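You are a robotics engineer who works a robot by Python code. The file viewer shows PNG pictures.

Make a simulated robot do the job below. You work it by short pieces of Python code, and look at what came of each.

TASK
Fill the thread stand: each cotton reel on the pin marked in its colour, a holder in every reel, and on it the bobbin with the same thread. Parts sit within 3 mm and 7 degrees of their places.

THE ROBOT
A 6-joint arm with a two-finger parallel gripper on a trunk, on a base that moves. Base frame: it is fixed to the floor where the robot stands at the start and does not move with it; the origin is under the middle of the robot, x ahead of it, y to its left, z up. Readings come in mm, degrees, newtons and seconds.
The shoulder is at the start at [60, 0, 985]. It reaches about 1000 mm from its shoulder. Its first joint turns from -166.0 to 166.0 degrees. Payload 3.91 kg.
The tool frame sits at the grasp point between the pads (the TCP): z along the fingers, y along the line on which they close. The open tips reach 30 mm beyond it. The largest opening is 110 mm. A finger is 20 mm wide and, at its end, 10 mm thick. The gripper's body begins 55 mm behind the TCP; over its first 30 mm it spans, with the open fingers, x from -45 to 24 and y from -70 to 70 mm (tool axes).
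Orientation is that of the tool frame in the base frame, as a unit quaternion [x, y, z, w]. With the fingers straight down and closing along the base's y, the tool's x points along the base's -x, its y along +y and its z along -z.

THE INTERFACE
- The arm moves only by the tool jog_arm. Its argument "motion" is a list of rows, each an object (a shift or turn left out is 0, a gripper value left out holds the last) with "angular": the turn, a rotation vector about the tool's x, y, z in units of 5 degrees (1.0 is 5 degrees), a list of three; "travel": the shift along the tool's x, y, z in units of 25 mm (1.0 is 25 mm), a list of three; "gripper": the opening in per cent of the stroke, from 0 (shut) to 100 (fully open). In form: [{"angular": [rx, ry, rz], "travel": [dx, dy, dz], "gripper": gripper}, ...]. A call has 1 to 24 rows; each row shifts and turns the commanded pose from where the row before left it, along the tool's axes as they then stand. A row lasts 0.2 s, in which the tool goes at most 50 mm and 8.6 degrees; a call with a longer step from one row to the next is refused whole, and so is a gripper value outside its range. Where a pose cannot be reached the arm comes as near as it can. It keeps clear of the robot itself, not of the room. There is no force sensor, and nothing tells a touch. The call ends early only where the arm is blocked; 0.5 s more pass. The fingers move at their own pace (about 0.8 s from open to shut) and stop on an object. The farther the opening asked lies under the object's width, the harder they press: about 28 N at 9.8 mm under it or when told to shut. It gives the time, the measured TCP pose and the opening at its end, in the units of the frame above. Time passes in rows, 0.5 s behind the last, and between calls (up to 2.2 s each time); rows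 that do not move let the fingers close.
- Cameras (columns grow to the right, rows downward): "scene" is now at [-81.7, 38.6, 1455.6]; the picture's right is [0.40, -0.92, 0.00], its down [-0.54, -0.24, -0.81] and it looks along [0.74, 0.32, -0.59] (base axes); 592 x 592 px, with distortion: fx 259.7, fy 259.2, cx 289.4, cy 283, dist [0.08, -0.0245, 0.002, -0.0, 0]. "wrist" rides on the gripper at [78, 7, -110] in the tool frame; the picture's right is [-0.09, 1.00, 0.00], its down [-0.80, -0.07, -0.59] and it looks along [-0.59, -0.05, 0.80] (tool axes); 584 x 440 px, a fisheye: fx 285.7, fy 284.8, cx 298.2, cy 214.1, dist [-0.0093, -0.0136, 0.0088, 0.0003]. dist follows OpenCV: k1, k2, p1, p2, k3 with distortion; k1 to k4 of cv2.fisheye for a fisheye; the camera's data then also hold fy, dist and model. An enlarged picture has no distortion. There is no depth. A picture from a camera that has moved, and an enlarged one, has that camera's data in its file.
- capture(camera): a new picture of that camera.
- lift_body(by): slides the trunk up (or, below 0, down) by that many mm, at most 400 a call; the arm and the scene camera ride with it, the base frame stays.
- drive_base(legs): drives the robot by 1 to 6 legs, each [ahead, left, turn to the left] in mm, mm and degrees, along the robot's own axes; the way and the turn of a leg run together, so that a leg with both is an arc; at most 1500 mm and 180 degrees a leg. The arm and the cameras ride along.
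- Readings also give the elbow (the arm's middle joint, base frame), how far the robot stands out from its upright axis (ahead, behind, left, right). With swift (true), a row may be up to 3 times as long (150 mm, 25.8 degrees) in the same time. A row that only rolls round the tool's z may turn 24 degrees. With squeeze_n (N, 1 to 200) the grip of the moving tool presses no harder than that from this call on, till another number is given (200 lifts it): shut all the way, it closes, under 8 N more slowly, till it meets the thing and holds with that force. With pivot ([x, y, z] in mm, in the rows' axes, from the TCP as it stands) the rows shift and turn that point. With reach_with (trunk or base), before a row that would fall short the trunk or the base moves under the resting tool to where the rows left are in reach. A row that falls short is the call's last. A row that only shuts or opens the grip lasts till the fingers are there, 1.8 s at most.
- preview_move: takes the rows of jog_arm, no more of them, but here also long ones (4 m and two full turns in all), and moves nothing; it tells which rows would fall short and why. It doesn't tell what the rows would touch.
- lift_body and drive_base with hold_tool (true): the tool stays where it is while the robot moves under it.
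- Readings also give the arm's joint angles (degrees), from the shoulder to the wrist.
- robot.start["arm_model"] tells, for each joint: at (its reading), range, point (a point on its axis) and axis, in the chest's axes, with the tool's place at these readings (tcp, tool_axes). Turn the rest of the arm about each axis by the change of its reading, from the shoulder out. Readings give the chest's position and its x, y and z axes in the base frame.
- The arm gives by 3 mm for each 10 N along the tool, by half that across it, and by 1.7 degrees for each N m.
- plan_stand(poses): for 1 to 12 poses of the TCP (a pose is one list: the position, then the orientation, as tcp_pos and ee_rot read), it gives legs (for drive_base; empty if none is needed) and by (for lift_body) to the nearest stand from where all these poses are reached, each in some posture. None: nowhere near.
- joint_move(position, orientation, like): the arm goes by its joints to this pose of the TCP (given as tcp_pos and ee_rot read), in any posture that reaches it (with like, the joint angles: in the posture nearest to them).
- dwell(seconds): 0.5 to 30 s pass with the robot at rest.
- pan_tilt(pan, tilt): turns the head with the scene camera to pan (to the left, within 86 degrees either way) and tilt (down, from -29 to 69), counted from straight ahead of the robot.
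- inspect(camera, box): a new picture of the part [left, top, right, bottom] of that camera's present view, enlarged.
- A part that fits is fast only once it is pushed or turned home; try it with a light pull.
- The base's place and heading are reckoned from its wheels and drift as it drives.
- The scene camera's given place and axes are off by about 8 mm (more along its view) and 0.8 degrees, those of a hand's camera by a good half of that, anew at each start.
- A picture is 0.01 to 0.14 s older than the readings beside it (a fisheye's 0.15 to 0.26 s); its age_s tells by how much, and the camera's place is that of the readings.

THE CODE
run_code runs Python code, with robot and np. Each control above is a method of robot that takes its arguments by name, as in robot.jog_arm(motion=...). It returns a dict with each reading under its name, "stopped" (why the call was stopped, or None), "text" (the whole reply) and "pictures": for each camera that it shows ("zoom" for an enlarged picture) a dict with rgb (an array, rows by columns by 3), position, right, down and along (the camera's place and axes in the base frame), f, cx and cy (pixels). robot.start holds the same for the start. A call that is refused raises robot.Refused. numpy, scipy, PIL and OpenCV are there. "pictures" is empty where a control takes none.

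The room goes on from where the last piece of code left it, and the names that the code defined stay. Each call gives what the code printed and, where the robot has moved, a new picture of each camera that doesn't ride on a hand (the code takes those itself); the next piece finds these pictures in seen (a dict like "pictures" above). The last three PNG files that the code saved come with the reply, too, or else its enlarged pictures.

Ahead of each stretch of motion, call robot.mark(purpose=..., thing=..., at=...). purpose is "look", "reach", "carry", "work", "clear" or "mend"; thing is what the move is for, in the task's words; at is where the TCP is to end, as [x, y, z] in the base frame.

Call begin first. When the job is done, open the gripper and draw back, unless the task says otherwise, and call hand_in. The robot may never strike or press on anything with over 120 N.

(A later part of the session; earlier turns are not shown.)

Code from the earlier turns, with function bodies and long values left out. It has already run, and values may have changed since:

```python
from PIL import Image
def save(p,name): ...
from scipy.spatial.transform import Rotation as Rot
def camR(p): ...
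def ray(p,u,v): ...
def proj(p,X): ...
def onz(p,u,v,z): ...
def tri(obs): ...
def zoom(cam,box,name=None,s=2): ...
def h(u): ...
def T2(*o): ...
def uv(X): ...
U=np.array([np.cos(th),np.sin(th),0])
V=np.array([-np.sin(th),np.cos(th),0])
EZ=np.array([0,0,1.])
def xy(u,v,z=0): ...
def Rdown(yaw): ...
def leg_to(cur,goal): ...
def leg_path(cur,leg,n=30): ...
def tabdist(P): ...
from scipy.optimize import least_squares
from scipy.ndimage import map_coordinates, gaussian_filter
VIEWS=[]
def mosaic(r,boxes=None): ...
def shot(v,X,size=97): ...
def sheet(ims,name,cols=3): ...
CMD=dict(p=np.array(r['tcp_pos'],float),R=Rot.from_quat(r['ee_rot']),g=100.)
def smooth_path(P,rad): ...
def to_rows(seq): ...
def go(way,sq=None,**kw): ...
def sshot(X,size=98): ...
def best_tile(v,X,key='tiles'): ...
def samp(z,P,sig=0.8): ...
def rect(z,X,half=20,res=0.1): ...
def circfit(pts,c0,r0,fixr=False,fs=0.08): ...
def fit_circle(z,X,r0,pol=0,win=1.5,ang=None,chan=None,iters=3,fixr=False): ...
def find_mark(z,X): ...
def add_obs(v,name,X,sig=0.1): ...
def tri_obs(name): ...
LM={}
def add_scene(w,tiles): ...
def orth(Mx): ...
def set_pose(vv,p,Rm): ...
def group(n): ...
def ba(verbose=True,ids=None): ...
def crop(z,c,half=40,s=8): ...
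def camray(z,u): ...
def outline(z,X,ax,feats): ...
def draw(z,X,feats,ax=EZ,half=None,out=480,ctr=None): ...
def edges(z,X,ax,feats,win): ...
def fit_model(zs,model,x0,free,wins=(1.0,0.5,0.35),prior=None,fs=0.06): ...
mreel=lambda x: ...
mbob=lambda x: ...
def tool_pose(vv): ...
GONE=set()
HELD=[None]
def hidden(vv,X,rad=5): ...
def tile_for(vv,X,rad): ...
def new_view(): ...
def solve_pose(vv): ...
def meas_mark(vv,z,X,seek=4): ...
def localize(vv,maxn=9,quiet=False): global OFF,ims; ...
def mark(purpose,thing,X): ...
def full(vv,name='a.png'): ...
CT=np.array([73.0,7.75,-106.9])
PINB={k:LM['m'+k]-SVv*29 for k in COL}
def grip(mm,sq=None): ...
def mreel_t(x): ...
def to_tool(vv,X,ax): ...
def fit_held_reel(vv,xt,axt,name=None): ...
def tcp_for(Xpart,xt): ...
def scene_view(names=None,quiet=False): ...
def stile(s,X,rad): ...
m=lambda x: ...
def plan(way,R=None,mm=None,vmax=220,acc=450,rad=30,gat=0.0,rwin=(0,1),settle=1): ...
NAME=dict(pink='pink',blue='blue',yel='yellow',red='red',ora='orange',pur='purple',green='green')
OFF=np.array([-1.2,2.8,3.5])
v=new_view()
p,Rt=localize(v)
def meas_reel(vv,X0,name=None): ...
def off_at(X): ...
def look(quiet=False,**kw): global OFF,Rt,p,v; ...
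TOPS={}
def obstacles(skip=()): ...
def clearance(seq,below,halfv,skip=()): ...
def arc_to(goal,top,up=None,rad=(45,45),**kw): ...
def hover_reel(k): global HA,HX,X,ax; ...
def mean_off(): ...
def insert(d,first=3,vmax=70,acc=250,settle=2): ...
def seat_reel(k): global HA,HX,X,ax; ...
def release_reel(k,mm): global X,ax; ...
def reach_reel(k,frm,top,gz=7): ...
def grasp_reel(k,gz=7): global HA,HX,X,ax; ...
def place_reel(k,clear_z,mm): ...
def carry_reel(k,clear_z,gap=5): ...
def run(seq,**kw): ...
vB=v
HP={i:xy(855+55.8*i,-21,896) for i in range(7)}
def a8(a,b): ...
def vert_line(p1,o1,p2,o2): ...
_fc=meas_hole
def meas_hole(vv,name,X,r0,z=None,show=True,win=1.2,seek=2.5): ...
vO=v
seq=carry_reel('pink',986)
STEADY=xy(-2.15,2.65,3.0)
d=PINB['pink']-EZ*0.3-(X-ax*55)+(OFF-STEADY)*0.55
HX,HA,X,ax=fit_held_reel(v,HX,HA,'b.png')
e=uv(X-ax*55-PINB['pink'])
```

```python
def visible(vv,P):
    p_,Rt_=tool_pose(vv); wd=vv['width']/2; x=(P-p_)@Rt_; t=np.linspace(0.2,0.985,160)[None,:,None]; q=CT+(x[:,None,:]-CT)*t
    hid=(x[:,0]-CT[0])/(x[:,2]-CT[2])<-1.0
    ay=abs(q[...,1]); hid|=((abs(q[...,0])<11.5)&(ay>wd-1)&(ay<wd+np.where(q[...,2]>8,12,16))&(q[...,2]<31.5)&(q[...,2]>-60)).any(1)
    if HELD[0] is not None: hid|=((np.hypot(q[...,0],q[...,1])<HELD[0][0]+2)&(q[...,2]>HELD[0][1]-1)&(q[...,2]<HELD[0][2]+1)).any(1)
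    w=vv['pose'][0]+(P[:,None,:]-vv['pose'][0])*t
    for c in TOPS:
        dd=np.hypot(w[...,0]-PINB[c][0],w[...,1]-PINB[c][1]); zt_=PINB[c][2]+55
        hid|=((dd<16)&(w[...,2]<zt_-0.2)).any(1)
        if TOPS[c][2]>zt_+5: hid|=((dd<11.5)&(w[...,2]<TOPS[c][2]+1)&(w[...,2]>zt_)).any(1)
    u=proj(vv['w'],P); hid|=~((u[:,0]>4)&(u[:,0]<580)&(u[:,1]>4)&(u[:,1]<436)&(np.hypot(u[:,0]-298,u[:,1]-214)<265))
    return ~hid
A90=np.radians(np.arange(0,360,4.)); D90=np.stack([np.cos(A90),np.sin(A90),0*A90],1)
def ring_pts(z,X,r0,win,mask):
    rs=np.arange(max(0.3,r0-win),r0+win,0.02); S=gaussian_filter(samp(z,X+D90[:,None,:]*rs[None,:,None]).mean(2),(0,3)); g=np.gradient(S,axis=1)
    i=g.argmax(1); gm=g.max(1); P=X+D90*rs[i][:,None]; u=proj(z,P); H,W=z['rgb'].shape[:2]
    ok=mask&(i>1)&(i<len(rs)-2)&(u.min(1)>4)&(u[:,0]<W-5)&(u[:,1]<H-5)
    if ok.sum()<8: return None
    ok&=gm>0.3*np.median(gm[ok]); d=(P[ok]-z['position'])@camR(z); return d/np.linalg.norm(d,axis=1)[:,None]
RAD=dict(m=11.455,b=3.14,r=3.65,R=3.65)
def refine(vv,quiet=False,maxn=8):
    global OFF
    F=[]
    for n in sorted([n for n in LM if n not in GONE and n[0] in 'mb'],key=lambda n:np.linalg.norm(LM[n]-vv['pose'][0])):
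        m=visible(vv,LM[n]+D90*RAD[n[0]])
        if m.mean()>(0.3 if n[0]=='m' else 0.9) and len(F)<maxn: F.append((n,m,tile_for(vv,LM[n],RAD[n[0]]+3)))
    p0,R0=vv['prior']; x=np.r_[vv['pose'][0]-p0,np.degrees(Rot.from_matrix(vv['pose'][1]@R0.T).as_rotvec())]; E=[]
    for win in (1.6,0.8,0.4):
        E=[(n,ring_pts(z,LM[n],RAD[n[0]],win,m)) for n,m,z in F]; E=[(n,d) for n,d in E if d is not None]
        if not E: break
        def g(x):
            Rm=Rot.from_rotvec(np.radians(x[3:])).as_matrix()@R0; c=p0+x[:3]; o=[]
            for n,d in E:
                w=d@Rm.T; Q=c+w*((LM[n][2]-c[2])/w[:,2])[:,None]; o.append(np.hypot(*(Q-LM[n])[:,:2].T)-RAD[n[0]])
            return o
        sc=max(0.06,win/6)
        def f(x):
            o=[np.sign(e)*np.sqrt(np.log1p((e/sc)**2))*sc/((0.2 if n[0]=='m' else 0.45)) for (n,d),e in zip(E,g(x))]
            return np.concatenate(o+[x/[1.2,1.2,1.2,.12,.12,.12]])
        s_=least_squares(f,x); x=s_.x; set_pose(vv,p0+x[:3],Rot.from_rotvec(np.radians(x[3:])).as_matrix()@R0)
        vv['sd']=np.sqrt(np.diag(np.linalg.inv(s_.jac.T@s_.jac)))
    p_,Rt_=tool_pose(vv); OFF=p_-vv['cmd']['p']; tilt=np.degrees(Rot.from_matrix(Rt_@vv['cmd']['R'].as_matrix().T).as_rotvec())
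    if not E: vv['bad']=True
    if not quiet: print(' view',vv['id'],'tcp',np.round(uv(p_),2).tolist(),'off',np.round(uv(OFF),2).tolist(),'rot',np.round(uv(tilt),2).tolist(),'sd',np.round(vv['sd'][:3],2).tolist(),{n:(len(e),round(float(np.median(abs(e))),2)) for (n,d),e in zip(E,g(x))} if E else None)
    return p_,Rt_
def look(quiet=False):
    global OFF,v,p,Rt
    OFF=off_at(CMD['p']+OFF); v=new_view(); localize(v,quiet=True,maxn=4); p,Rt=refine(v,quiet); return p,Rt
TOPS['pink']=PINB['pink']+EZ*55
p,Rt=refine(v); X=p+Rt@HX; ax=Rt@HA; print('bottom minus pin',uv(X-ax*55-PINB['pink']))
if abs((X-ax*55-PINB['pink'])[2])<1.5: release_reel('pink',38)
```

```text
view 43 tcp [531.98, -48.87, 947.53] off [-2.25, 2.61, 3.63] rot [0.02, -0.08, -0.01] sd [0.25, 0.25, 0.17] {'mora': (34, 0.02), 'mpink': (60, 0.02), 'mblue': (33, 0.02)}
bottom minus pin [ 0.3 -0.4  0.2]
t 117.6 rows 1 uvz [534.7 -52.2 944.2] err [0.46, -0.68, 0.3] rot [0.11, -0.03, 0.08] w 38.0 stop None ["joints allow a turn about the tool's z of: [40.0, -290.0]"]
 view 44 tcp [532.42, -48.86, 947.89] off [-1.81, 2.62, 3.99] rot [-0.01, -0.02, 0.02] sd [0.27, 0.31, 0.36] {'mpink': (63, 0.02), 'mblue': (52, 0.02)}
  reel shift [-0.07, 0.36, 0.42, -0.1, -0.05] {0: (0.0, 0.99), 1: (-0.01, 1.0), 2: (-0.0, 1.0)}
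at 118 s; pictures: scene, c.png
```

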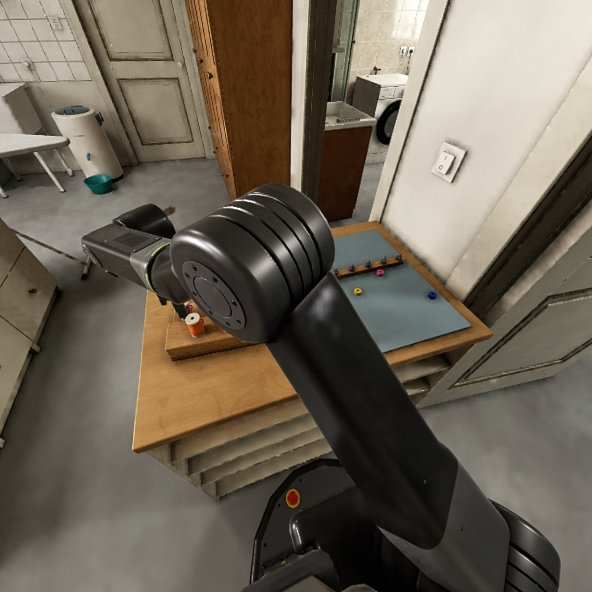

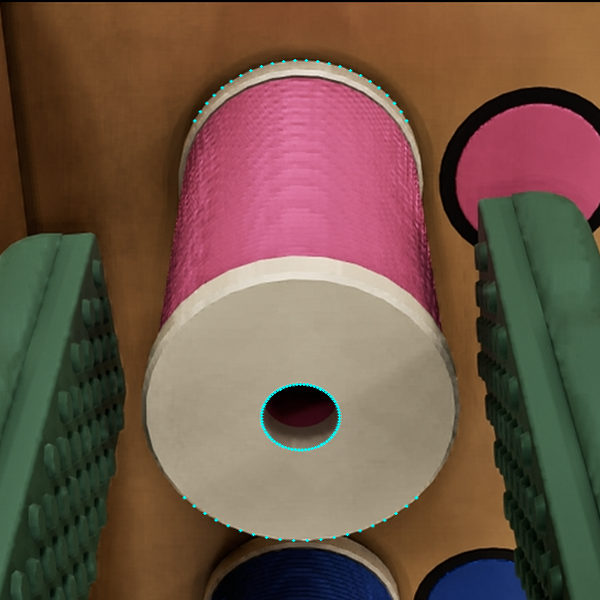

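```python
def tiles_with(X,vs,m0=45):
    o=[]
    for vv in vs:
        c=[z for z in vv['tiles'] if min(*proj(z,X)[0],*(np.array(z['rgb'].shape[1::-1])-proj(z,X)[0]))>12*z['f']/np.linalg.norm(X-z['position'])*1.3]
        if c and (vv['kind']=='scene' or visible(vv,X+D90*9).mean()>0.9): o.append(max(c,key=lambda z:z['f']))
    return o
def hfeats(rc=9,hc=8,rp=2.4,hp=15): return [('circ',-0.3,rc,110,250),('circ',-hc+0.3,rc,-75,75),('side',-hc+1.5,-1.5,rc),('side',5,hp-2.5,rp)]
HF={}
ims=[]
for i in range(7):
    X0=xy(855+55.8*i,-21.0,895); zs=tiles_with(X0,[VIEWS[2],VIEWS[4],VIEWS[5],VIEWS[24],vB,vO,VIEWS[19],VIEWS[14]])
    m=lambda x:(X0+xy(*x[:3]),EZ,hfeats(*x[3:6]))
    x,q=fit_model(zs,m,[0,0,0,9,8,2.4],range(6),wins=(1.8,1.2,0.7,0.4),prior=lambda x:(x-[0,0,0,9,8,2.4])/[3,3,2,1,2,0.5]); X,ax,ft=m(x); HF[i]=X
    print(i,len(zs),np.round(uv(X),2).tolist(),np.round(x[3:],2).tolist(),q)
    z=max(zs,key=lambda z:z['f']/np.linalg.norm(X-z['position'])); ims.append(draw(z,X,ft+[('circ',15,1.5,0,355)],out=460,half=None))
sheet(ims,'a.png',4)
```

```text
0 2 [854.94, -20.02, 896.54] [8.99, 8.46, 2.6] {0: (-0.01, 0.57), 1: (0.0, 0.58), 2: (-0.0, 0.86), 3: (-0.0, 0.88)}
1 2 [911.39, -19.87, 896.06] [8.99, 8.71, 1.73] {0: (-0.02, 0.57), 1: (-0.01, 0.78), 2: (0.01, 0.81), 3: (0.08, 0.42)}
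2 2 [967.03, -20.17, 896.49] [8.93, 8.78, 2.51] {0: (-0.02, 0.59), 1: (-0.01, 0.67), 2: (0.02, 0.59), 3: (0.0, 0.45)}
3 2 [1023.08, -20.14, 896.46] [8.95, 8.75, 2.62] {0: (-0.01, 0.62), 1: (-0.01, 0.82), 2: (0.0, 0.68), 3: (-0.0, 0.62)}
4 3 [1079.14, -20.32, 896.48] [8.99, 8.78, 2.61] {0: (-0.01, 0.65), 1: (-0.01, 0.81), 2: (0.01, 0.81), 3: (0.01, 0.77)}
5 3 [1135.14, -20.21, 896.47] [8.99, 8.96, 2.59] {0: (-0.03, 0.54), 1: (-0.09, 0.46), 2: (0.01, 0.86), 3: (-0.01, 0.79)}
Traceback (most recent call last):
  File "code48", line 14, in <module>
    x,q=fit_model(zs,m,[0,0,0,9,8,2.4],range(6),wins=(1.8,1.2,0.7,0.4),prior=lambda x:(x-[0,0,0,9,8,2.4])/[3,3,2,1,2,0.5]); X,ax,ft=m(x); HF[i]=X
        ~~~~~~~~~^^^^^^^^^^^^^^^^^^^^^^^^^^^^^^^^^^^^^^^^^^^^^^^^^^^^^^^^^^^^^^^^^^^^^^^^^^^^^^^^^^^^^^^^^^^^^^^^^^^^^^^^^
  File "code22", line 30, in fit_model
    s=least_squares(f,x[free],loss='cauchy',f_scale=max(fs,win/4) if win!=wins[-1] else fs); x[free]=s.x
  File "code22", line 27, in f
    xx=x.copy(); xx[free]=y; X,ax,feats=model(xx); o=[((Q-outline(z,X,ax,feats)[0][idx])*m).sum(1) for z,idx,Q,m,I in data]
                                                          ~~~~~~~~~~~~~~~~~~~~~~~~^^^^^
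IndexError: index 64 is out of bounds for axis 0 with size 58
at 118 s; pictures: none, as the robot has not moved
```

```python
def outline(z,X,ax,feats):
    d=z['position']-X; d=d-ax*(d@ax); dist=np.linalg.norm(d); e1=d/dist; e2=np.cross(ax,e1); P=[];N=[];I=[]
    for k,ft in enumerate(feats):
        if ft[0]=='side':
            al=np.arccos(min(ft[3]/dist,0.7))
            for sg in (ft[4] if len(ft)>4 else (1,-1)):
                n=e1*np.cos(al)+sg*e2*np.sin(al)
                for hh in np.linspace(ft[1],ft[2],20): P.append(X+ax*hh+n*ft[3]); N.append(n); I.append(k)
        else:
            for a in np.radians(np.linspace(ft[3],ft[4],max(8,int(abs(ft[4]-ft[3])/5)))):
                n=e1*np.cos(a)+e2*np.sin(a); P.append(X+ax*ft[1]+n*ft[2]); N.append(n); I.append(k)
    return np.array(P).reshape(-1,3),np.array(N).reshape(-1,3),np.array(I)
HP={i:xy(855.0+56.03*i,-20.0-0.05*i,896.5) for i in range(7)}
HGONE=set()
def obstacles(skip=()):
    o=[(LM[n],15 if n[0]=='r' else 10) for n in LM if n[0] in 'rb' and n not in GONE and n not in skip]
    o+=[(PINB[c]+EZ*55,15) for c in TOPS if c not in skip]+[(TOPS[c],10) for c in TOPS if c not in skip]
    o+=[(HP[i]+EZ*15.5,9) for i in range(7) if 'h%d'%i not in skip and i not in HGONE]
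    return o
def reach_holder(i,frm,top,R=None,rup=22,mm=28):
    X=HP[i]; o=off_at(X); mark('reach','holder',X+EZ*22.7-o)
    R_=CMD['R'] if R is None else R
    p0=CMD['p']; up=np.r_[p0[:2],top-o[2]]; goal=X+EZ*22.7-R_.apply([0,0,30])-EZ*30+EZ*30-o
    goal=X+EZ*24-R_.apply([0,0,30])-o
    over=np.r_[goal[:2],up[2]]
    seq=plan([up,over,goal],R=R,rad=[rup,70],mm=mm,settle=2,gat=0.2,vmax=235,rwin=(0.2,0.8)); g=clearance(seq,30,28,skip=[frm,'h%d'%i]); print(' gap',g); assert g[0]>8
    run(seq); look()
reach_holder(0,'pink',990)
z=shot(v,HP[0]+EZ*3,size=80); set_pose(v,*v['pose'])
m=lambda x:(HP[0]+xy(*x[:3]),EZ,hfeats(*x[3:6]))
x,q=fit_model([z],m,[0,0,0,9,8.8,2.6],[0,1,3,4,5],wins=(1.0,0.6,0.35)); print(np.round(x,2).tolist(),q); X,ax,ft=m(x)
Image.fromarray(draw(z,X,ft+[('circ',15,1.5,0,355)],out=900)).save('a.png'); full(v,'b.png')
```

```text
gap (20.0, [602.0, -55.0, 941.0])
t 120.9 rows 14 uvz [858.7 -23.1 945.9] err [1.97, -0.75, -1.58] rot [-0.05, 0.25, 0.08] w 29.1 stop None ["joints allow a turn about the tool's z of: [70.0, -260.0]"]
 view 45 tcp [855.18, -19.77, 949.6] off [-1.52, 2.61, 2.13] rot [-0.01, 0.15, 0.03] sd [0.17, 0.25, 0.34] {'bgreen': (90, 0.04), 'bpur': (90, 0.05), 'bred': (90, 0.05), 'bora': (90, 0.06)}
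[0.14, 0.08, 0.0, 9.02, 8.77, 2.6] {0: (-0.0, 0.86), 1: (-0.01, 1.0), 2: (0.01, 1.0), 3: (-0.01, 1.0)}
at 121 s; pictures: scene, a.png, b.png
```

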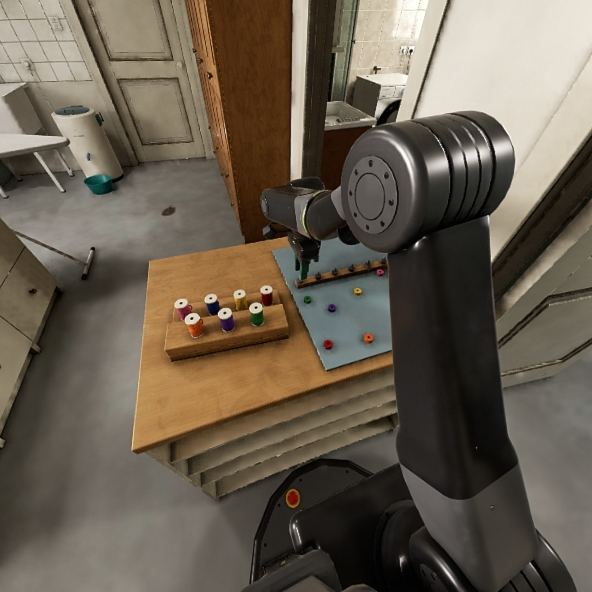

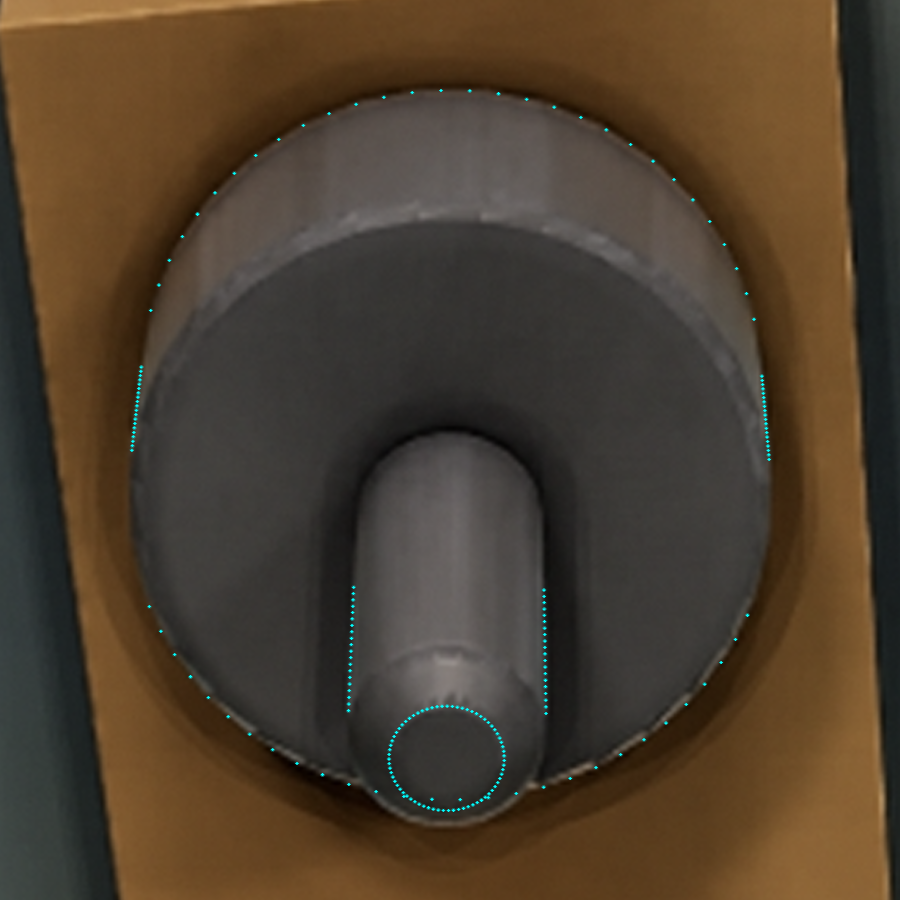

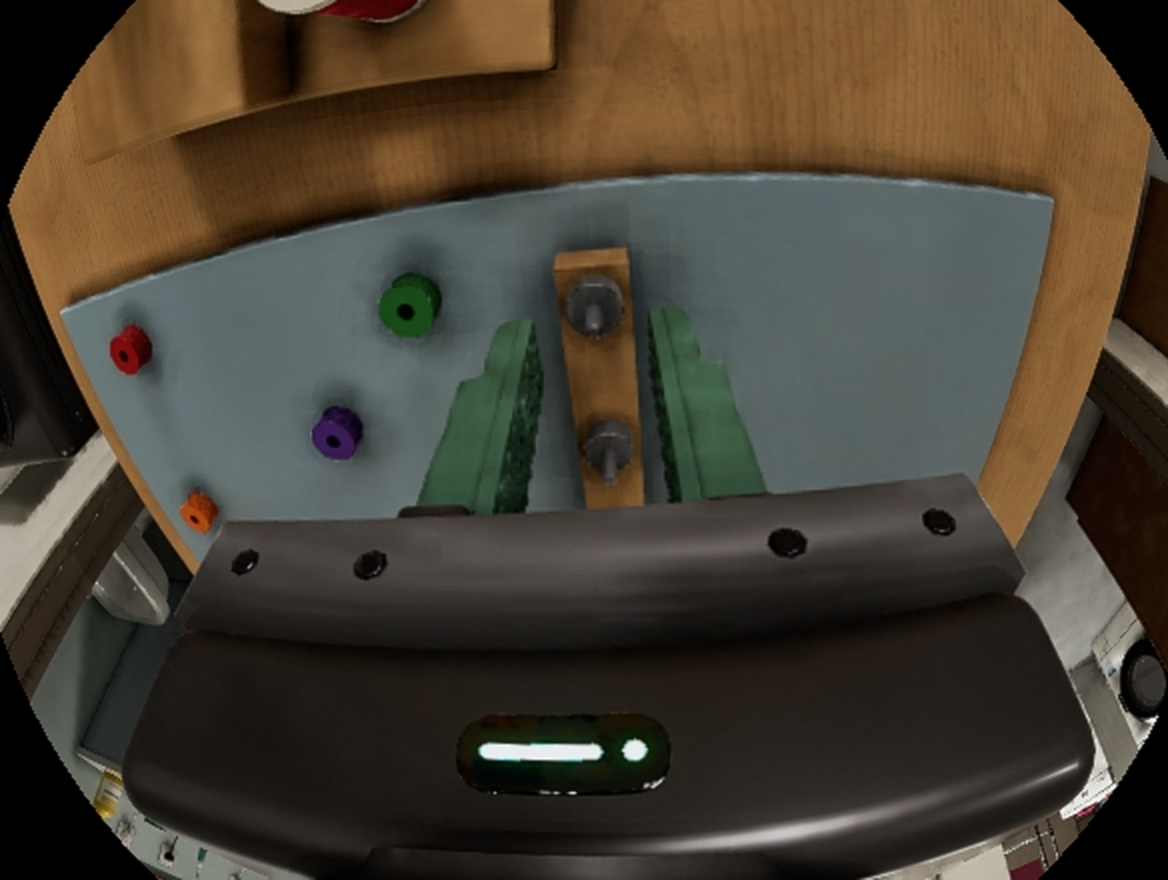

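```python
def hmodel(hs=13.3,ht=15,rt=1.5,hb=0,rtop=8.6):
    return [('circ',-0.3,9.02,112,158),('circ',-0.3,9.02,202,248),('circ',-8.47,9.02,-70,70),('side',5,12,2.6),('circ',hs,2.6,115,245),('circ',ht,rt,-80,80,1),('circ',hb,2.6,-60,60,-1),('circ',0,rtop,-60,60,1)]
X0=X.copy()
x,q=fit_model([z],lambda x:(X0,EZ,hmodel(*x)),[13.3,15,1.5,0,8.6],range(5),wins=(0.5,0.3,0.2)); print(np.round(x,2).tolist(),q); HM=hmodel(*x)
Image.fromarray(draw(z,X0,HM,out=700)).save('a.png')
def fit_holder(vv,X0,a0=EZ,name=None,sig=(3,3,0.3,2,2),wins=(1.2,0.6,0.3),z=None):
    if z is None: z=shot(vv,X0+a0*3,size=84); set_pose(vv,*vv['pose'])
    def m(x): return (X0+xy(*x[:3]),Rot.from_rotvec(np.radians(x[3]*U+x[4]*V)).apply(a0),HM)
    m0=lambda x:(m(x)[0],m(x)[1],HM[:4])
    x,q=fit_model([z],m0,np.zeros(5),[0,1],wins=wins[:2])
    x,q=fit_model([z],m,x,range(5),wins=(0.5,wins[2],0.22),prior=lambda x:x/np.array(sig)*2); X,ax,ft=m(x)
    if name: Image.fromarray(draw(z,X,ft,ax,out=600)).save(name)
    print('  holder shift',np.round(x,2).tolist(),'ok',[b for a,b in q.values()],'tilt',np.round(np.degrees(uv(ax)[:2]),2).tolist())
    return X,ax
HP[0]=X0
def down_to_holder(i):
    global X,ax
    tgt=HP[i]-EZ*7.0-CMD['R'].apply([0,0,30]); st=xy(-1.7,2.1,2.6)
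    d=tgt-p+(OFF-st)*0.4; print(' down by',uv(d)); assert np.hypot(*d[:2])<3.5
    go([CMD['p']+d],vmax=90,acc=300,settle=2); look()
    X,ax=fit_holder(v,HP[i],name='b.png'); xt,_=to_tool(v,X,ax); print('  in tool',np.round(xt,2).tolist()); return xt
xt=down_to_holder(0)
```

```text
[13.87, 14.85, 1.37, 0.47, 8.6] {0: (-0.02, 1.0), 1: (-0.02, 1.0), 2: (0.0, 1.0), 3: (0.0, 1.0), 4: (0.0, 0.96), 5: (0.0, 1.0), 6: (-0.0, 1.0), 7: (0.0, 1.0)}
 down by [  0.    0.1 -30.3]
t 122.1 rows 6 uvz [859.4 -22.7 915.9] err [2.7, -0.35, -1.28] rot [-0.16, 0.28, 0.08] w 29.1 stop None ["joints allow a turn about the tool's z of: [70.0, -260.0]"]
 view 46 tcp [855.61, -20.33, 919.76] off [-1.12, 2.0, 2.57] rot [-0.06, 0.08, 0.05] sd [0.25, 0.24, 0.44] {'bgreen': (90, 0.04), 'bpur': (90, 0.07), 'bred': (90, 0.04)}
  holder shift [-0.03, 0.08, -0.12, -0.01, 0.0] ok [0.89, 1.0, 1.0, 1.0, 1.0, 1.0, 1.0, 1.0] tilt [0.0, 0.01]
  in tool [0.46, 0.52, 23.38]
at 122 s; pictures: scene, a.png, b.png
```

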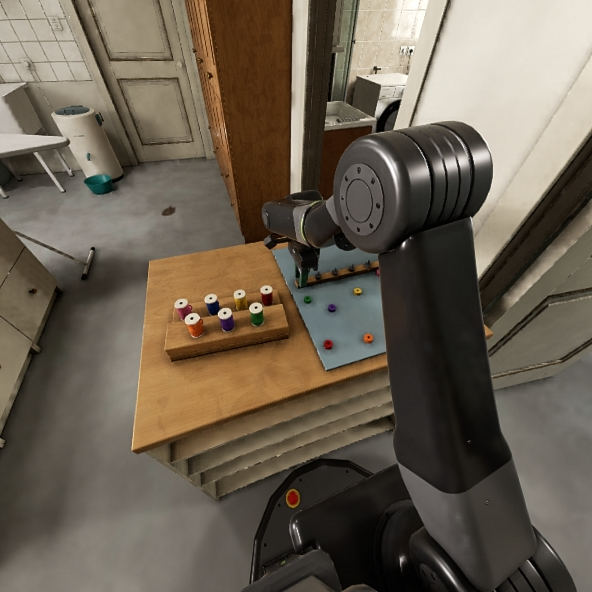

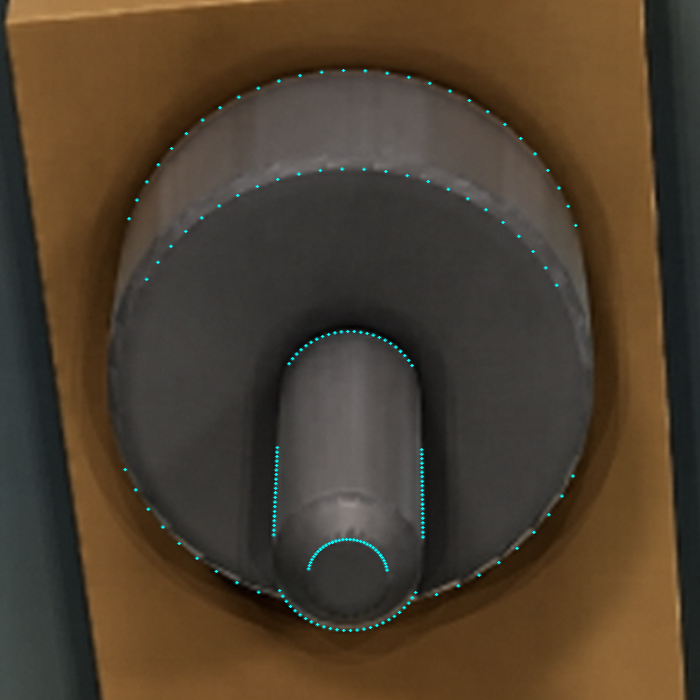

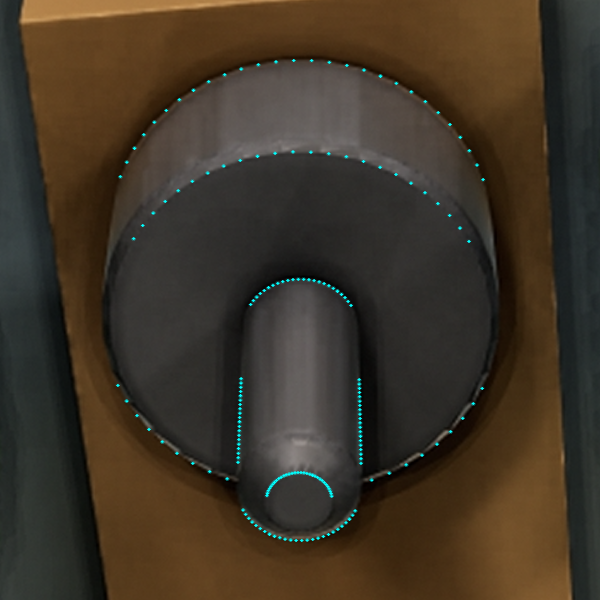

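```python
def close_on(xt,ztgt,sq=12):
    c=CMD['R'].apply([np.clip(xt[0],-1.5,1.5)*0.7,xt[1]*0.9,(xt[2]-ztgt)*0.6]); run([(CMD['p']+c,CMD['R'],0)],squeeze_n=sq)
close_on(xt,23.0); look()
X,ax=fit_holder(v,HP[0],name='a.png'); HX,HA=to_tool(v,X,ax); print('  in tool',np.round(HX,2).tolist()); HELD[0]=(9,HX[2]-15,HX[2]+25); HGONE.add(0)
k='pink'; mark('carry','holder to the pink reel',PINB[k]+EZ*(55+9+HX[2])-STEADY)
go([CMD['p']+EZ*34],vmax=90,acc=250,settle=1); look()
X,ax=fit_holder(v,p+Rt@HX,Rt@HA); HX,HA=to_tool(v,X,ax); print('  in tool',np.round(HX,2).tolist())
zw=shot(v,X-EZ*15,size=110); set_pose(v,*v['pose']); Image.fromarray(zw['rgb']).resize((1000,1000),Image.LANCZOS).save('b.png')
s=scene_view(['mred','mgreen','myel','bgreen','bred','bpur']); z=stile(s,X-EZ*15,30)
Image.fromarray(draw(z,X,[('circ',-8.8,9,-80,80)],ax,half=70,out=900,ctr=X-EZ*15)).save('c.png')
```

```text
t 123.3 rows 1 uvz [858.7 -22.9 916.1] err [2.28, -1.05, -0.86] rot [-0.16, 0.28, 0.3] w 16.8 stop None ["joints allow a turn about the tool's z of: [70.0, -260.0]"]
 view 47 tcp [855.04, -19.82, 920.11] off [-1.37, 2.04, 3.15] rot [-0.14, 0.09, 0.06] sd [0.24, 0.24, 0.43] {'bgreen': (90, 0.04), 'bpur': (90, 0.04), 'bred': (90, 0.04)}
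  holder shift [-0.12, 0.07, 0.54, -0.04, 0.13] ok [1.0, 1.0, 0.96, 0.97, 1.0, 0.97, 1.0, 1.0] tilt [0.13, 0.04]
  in tool [-0.02, 0.03, 23.07]
t 124.8 rows 6 uvz [859.3 -22.3 950.6] err [2.94, -0.4, -0.36] rot [-0.16, 0.28, 0.08] w 17.2 stop None ["joints allow a turn about the tool's z of: [70.0, -260.0]"]
 view 48 tcp [855.14, -18.76, 954.19] off [-1.27, 3.11, 3.24] rot [-0.13, 0.06, 0.04] sd [0.18, 0.27, 0.36] {'bgreen': (90, 0.04), 'bpur': (90, 0.04), 'bred': (90, 0.07), 'bora': (90, 0.07)}
  holder shift [0.55, -0.13, -1.12, -0.25, 0.33] ok [1.0, 1.0, 1.0, 1.0, 1.0, 0.88, 1.0, 1.0] tilt [0.43, 0.28]
  in tool [-0.57, -0.1, 24.19]
 scene 49 [ 0.   0.4 -0.2] {'bgreen': 0.02, 'bred': 0.0, 'bpur': 0.02} [('mred', np.float64(10.69), 0.35), ('mgreen', np.float64(11.57), 0.29), ('myel', np.float64(10.82), 0.42)]
at 125 s; pictures: scene, a.png, b.png, c.png
```

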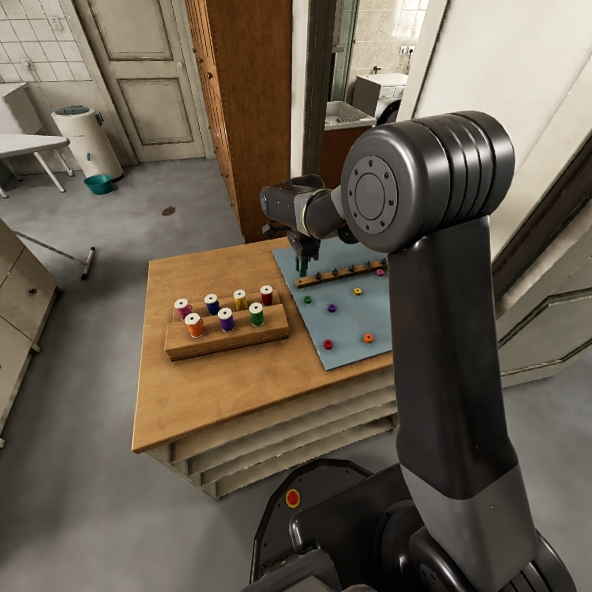

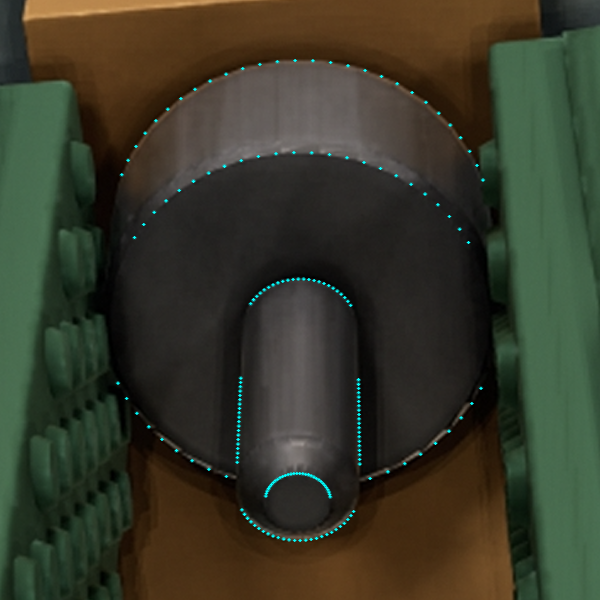

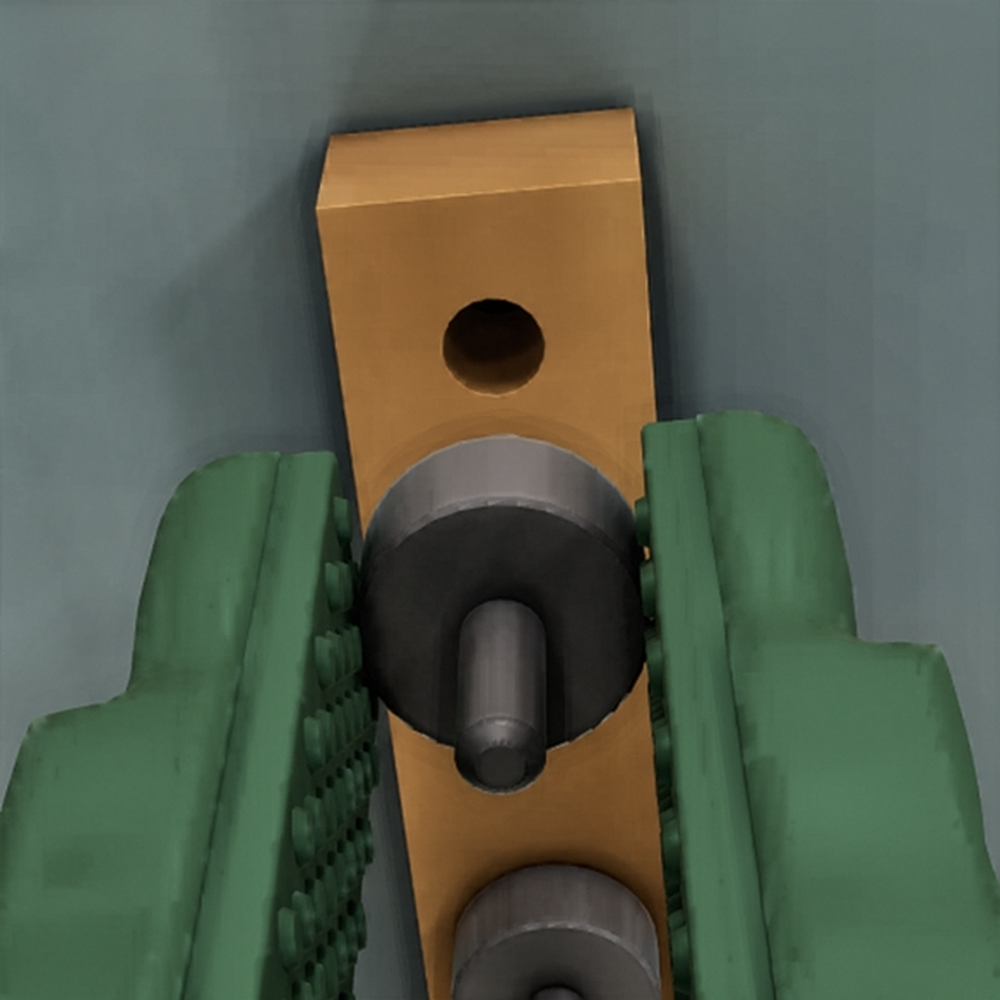

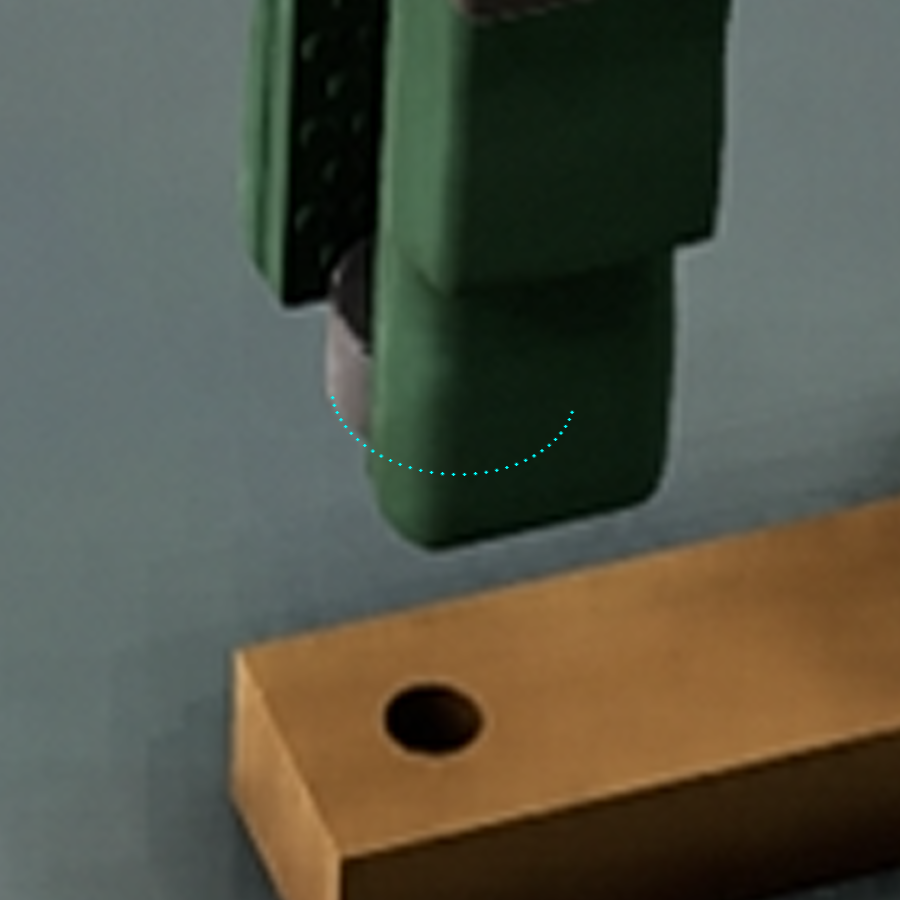

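```python
def held_holder(vv,name=None):
    global HX,HA,X,ax
    p_,Rt_=tool_pose(vv); X,ax=fit_holder(vv,p_+Rt_@HX,Rt_@HA,name,sig=(3,3,0.03,1.0,1.0)); HX,HA=to_tool(vv,X,ax); print('  in tool',np.round(HX,2).tolist())
def reel_top(k): return np.r_[LM['R'+k][:2],PINB[k][2]+55.0]
def meas_bore(vv,k):
    X0=reel_top(k); z=tile_for(vv,X0,8)
    m=lambda x:(X0+xy(x[0],x[1]),EZ,[('circ',0,3.66,-75,75,1)])
    x,q=fit_model([z],m,[0,0],[0,1],wins=(1.3,0.6,0.3)); Xb=m(x)[0]; LM['R'+k]=Xb
    print('  bore moved',np.round(x,2).tolist(),q,'from pin',np.round(uv(Xb-PINB[k])[:2],2).tolist()); return Xb,z,q[0][1]
def carry_holder(k,clear_z,lift=20,R=None,gap=18.5):
    R_=CMD['R'] if R is None else R
    seat=reel_top(k)+EZ*8.9-R_.apply(HX); hov=seat+EZ*gap; o=STEADY; mark('carry',f'holder to the {NAME[k]} reel',seat-o)
    top=clear_z+16+(seat[2]-reel_top(k)[2])-o[2]; p0=CMD['p']; g=hov-o
    seq=plan([np.r_[p0[:2],top],np.r_[g[:2],top],g],R=R,rad=[min(45,top-p0[2]-lift),min(30,top-g[2])],settle=3,vmax=235,rwin=(0.2,0.8))
    g1,g2=clearance(seq,HX[2]+25,3,skip=[k]),clearance(seq,33,24,skip=[k]); print(' gap',g1,g2); assert g1[0]>7 and g2[0]>8
    run(seq)
def hover_holder(k):
    look(); held_holder(v); Xb,z,q=meas_bore(v,k); e=X-ax*23-Xb; print(' plug tip minus bore',np.round(uv(e),2).tolist())
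    im=draw(z,Xb,[('circ',0,3.66,-75,75,1)],half=170,out=700,ctr=Xb); Image.fromarray(im).save('a.png'); return e,q
# held pose with the height fixed from the pick
vv=VIEWS[47]; X,ax=fit_holder(vv,HP[0],sig=(3,3,0.03,1,1),z=vv['tiles'][-1]); HX,HA=to_tool(vv,X,ax); print(HX); held_holder(v)
carry_holder('pink',955,lift=0); e,q=hover_holder('pink'); full(v,'b.png')
```

```text
holder shift [0.16, 0.04, 0.01, -0.03, 0.38] ok [1.0, 1.0, 0.96, 0.97, 1.0, 0.97, 1.0, 1.0] tilt [0.38, 0.03]
[-0.3 -0.  23.6]
  holder shift [-0.02, -0.04, -0.0, -0.13, 0.01] ok [1.0, 1.0, 1.0, 0.97, 0.77, 0.97, 1.0, 1.0] tilt [0.35, 0.15]
  in tool [-0.28, -0.05, 23.61]
 gap (14.3, [602.0, -55.0, 941.0]) (29.9, [672.0, -62.0, 941.0])
t 127.6 rows 14 uvz [537.  -50.7 990.3] err [2.62, 0.13, 1.71] rot [-0.16, 0.28, 0.08] w 17.2 stop None ["joints allow a turn about the tool's z of: [40.0, -290.0]"]
 view 50 tcp [532.31, -47.63, 992.99] off [-2.04, 3.16, 4.4] rot [-0.08, -0.01, 0.14] sd [0.37, 0.41, 0.19] {'mora': (63, 0.02), 'mpink': (90, 0.02)}
  holder shift [0.03, -0.02, 0.0, 0.13, -0.12] ok [0.89, 1.0, 0.96, 0.85, 1.0, 0.88, 1.0, 1.0] tilt [0.16, -0.03]
  in tool [-0.31, -0.06, 23.61]
  bore moved [0.12, -0.21] {0: (-0.0, 1.0)} from pin [0.05, 0.15]
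 plug tip minus bore [-0.04, 0.69, 5.81]
at 128 s; pictures: scene, a.png, b.png
```

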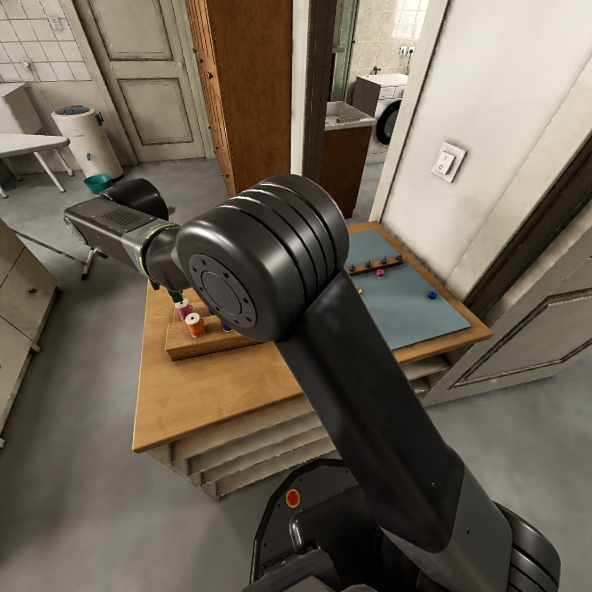

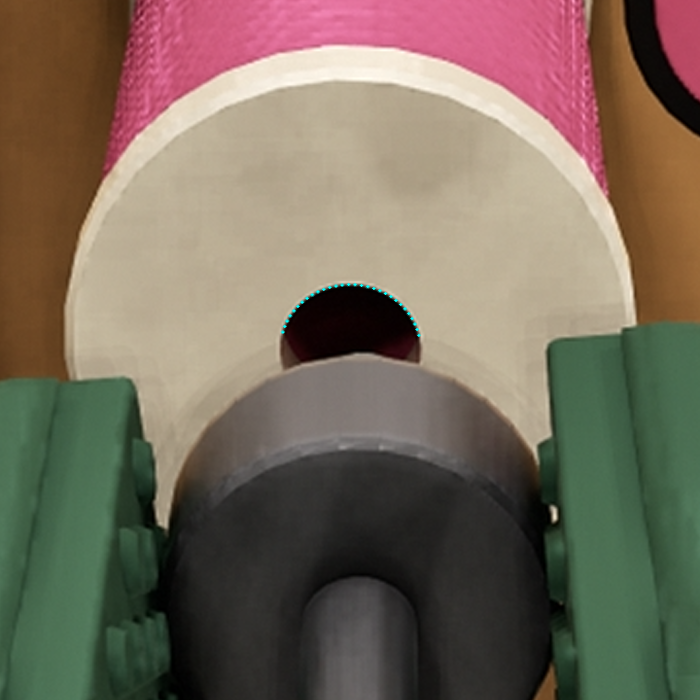

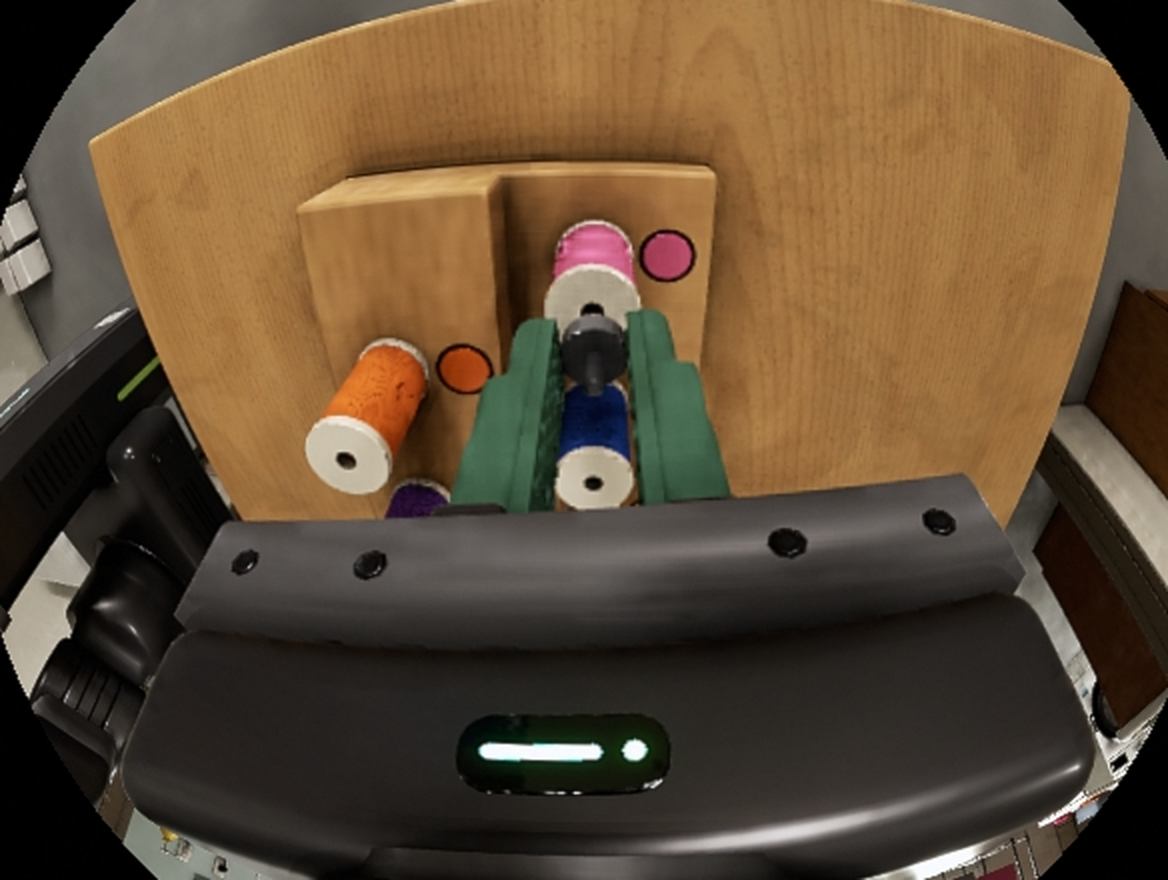

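```python
def seat_holder(k,e):
    assert np.hypot(*e[:2])<3
    d=np.r_[-e[:2],reel_top(k)[2]+8.9-0.5-X[2]]+(OFF-STEADY)*[0.4,0.4,0.5]; print(' by',np.round(uv(d),2).tolist())
    insert(d,first=2,vmax=40,acc=150); look(); held_holder(v,'b.png'); g=X-reel_top(k)-EZ*8.9; print(' collar minus seat',np.round(uv(g),2).tolist()); return g
g=seat_holder('pink',e)
zw=shot(v,X-EZ*10,size=110); set_pose(v,*v['pose']); Image.fromarray(zw['rgb']).resize((900,900),Image.LANCZOS).save('c.png')
```

```text
by [0.08, -0.48, -19.7]
t 129.1 rows 7 uvz [537.5 -52.3 969.3] err [3.04, -1.02, 0.41] rot [-0.16, 0.28, 0.08] w 17.2 stop None ["joints allow a turn about the tool's z of: [40.0, -290.0]"]
 view 51 tcp [532.43, -48.1, 972.96] off [-2.0, 3.17, 4.08] rot [-0.09, 0.03, 0.16] sd [0.33, 0.38, 0.19] {'mora': (58, 0.02), 'mpink': (86, 0.02)}
  holder shift [-0.04, 0.02, -0.0, 0.01, 0.22] ok [1.0, 1.0, 1.0, 0.93, 0.88, 0.91, 1.0, 1.0] tilt [0.42, -0.03]
  in tool [-0.26, -0.04, 23.61]
 collar minus seat [0.09, 0.22, -0.13]
at 129 s; pictures: scene, b.png, c.png
```

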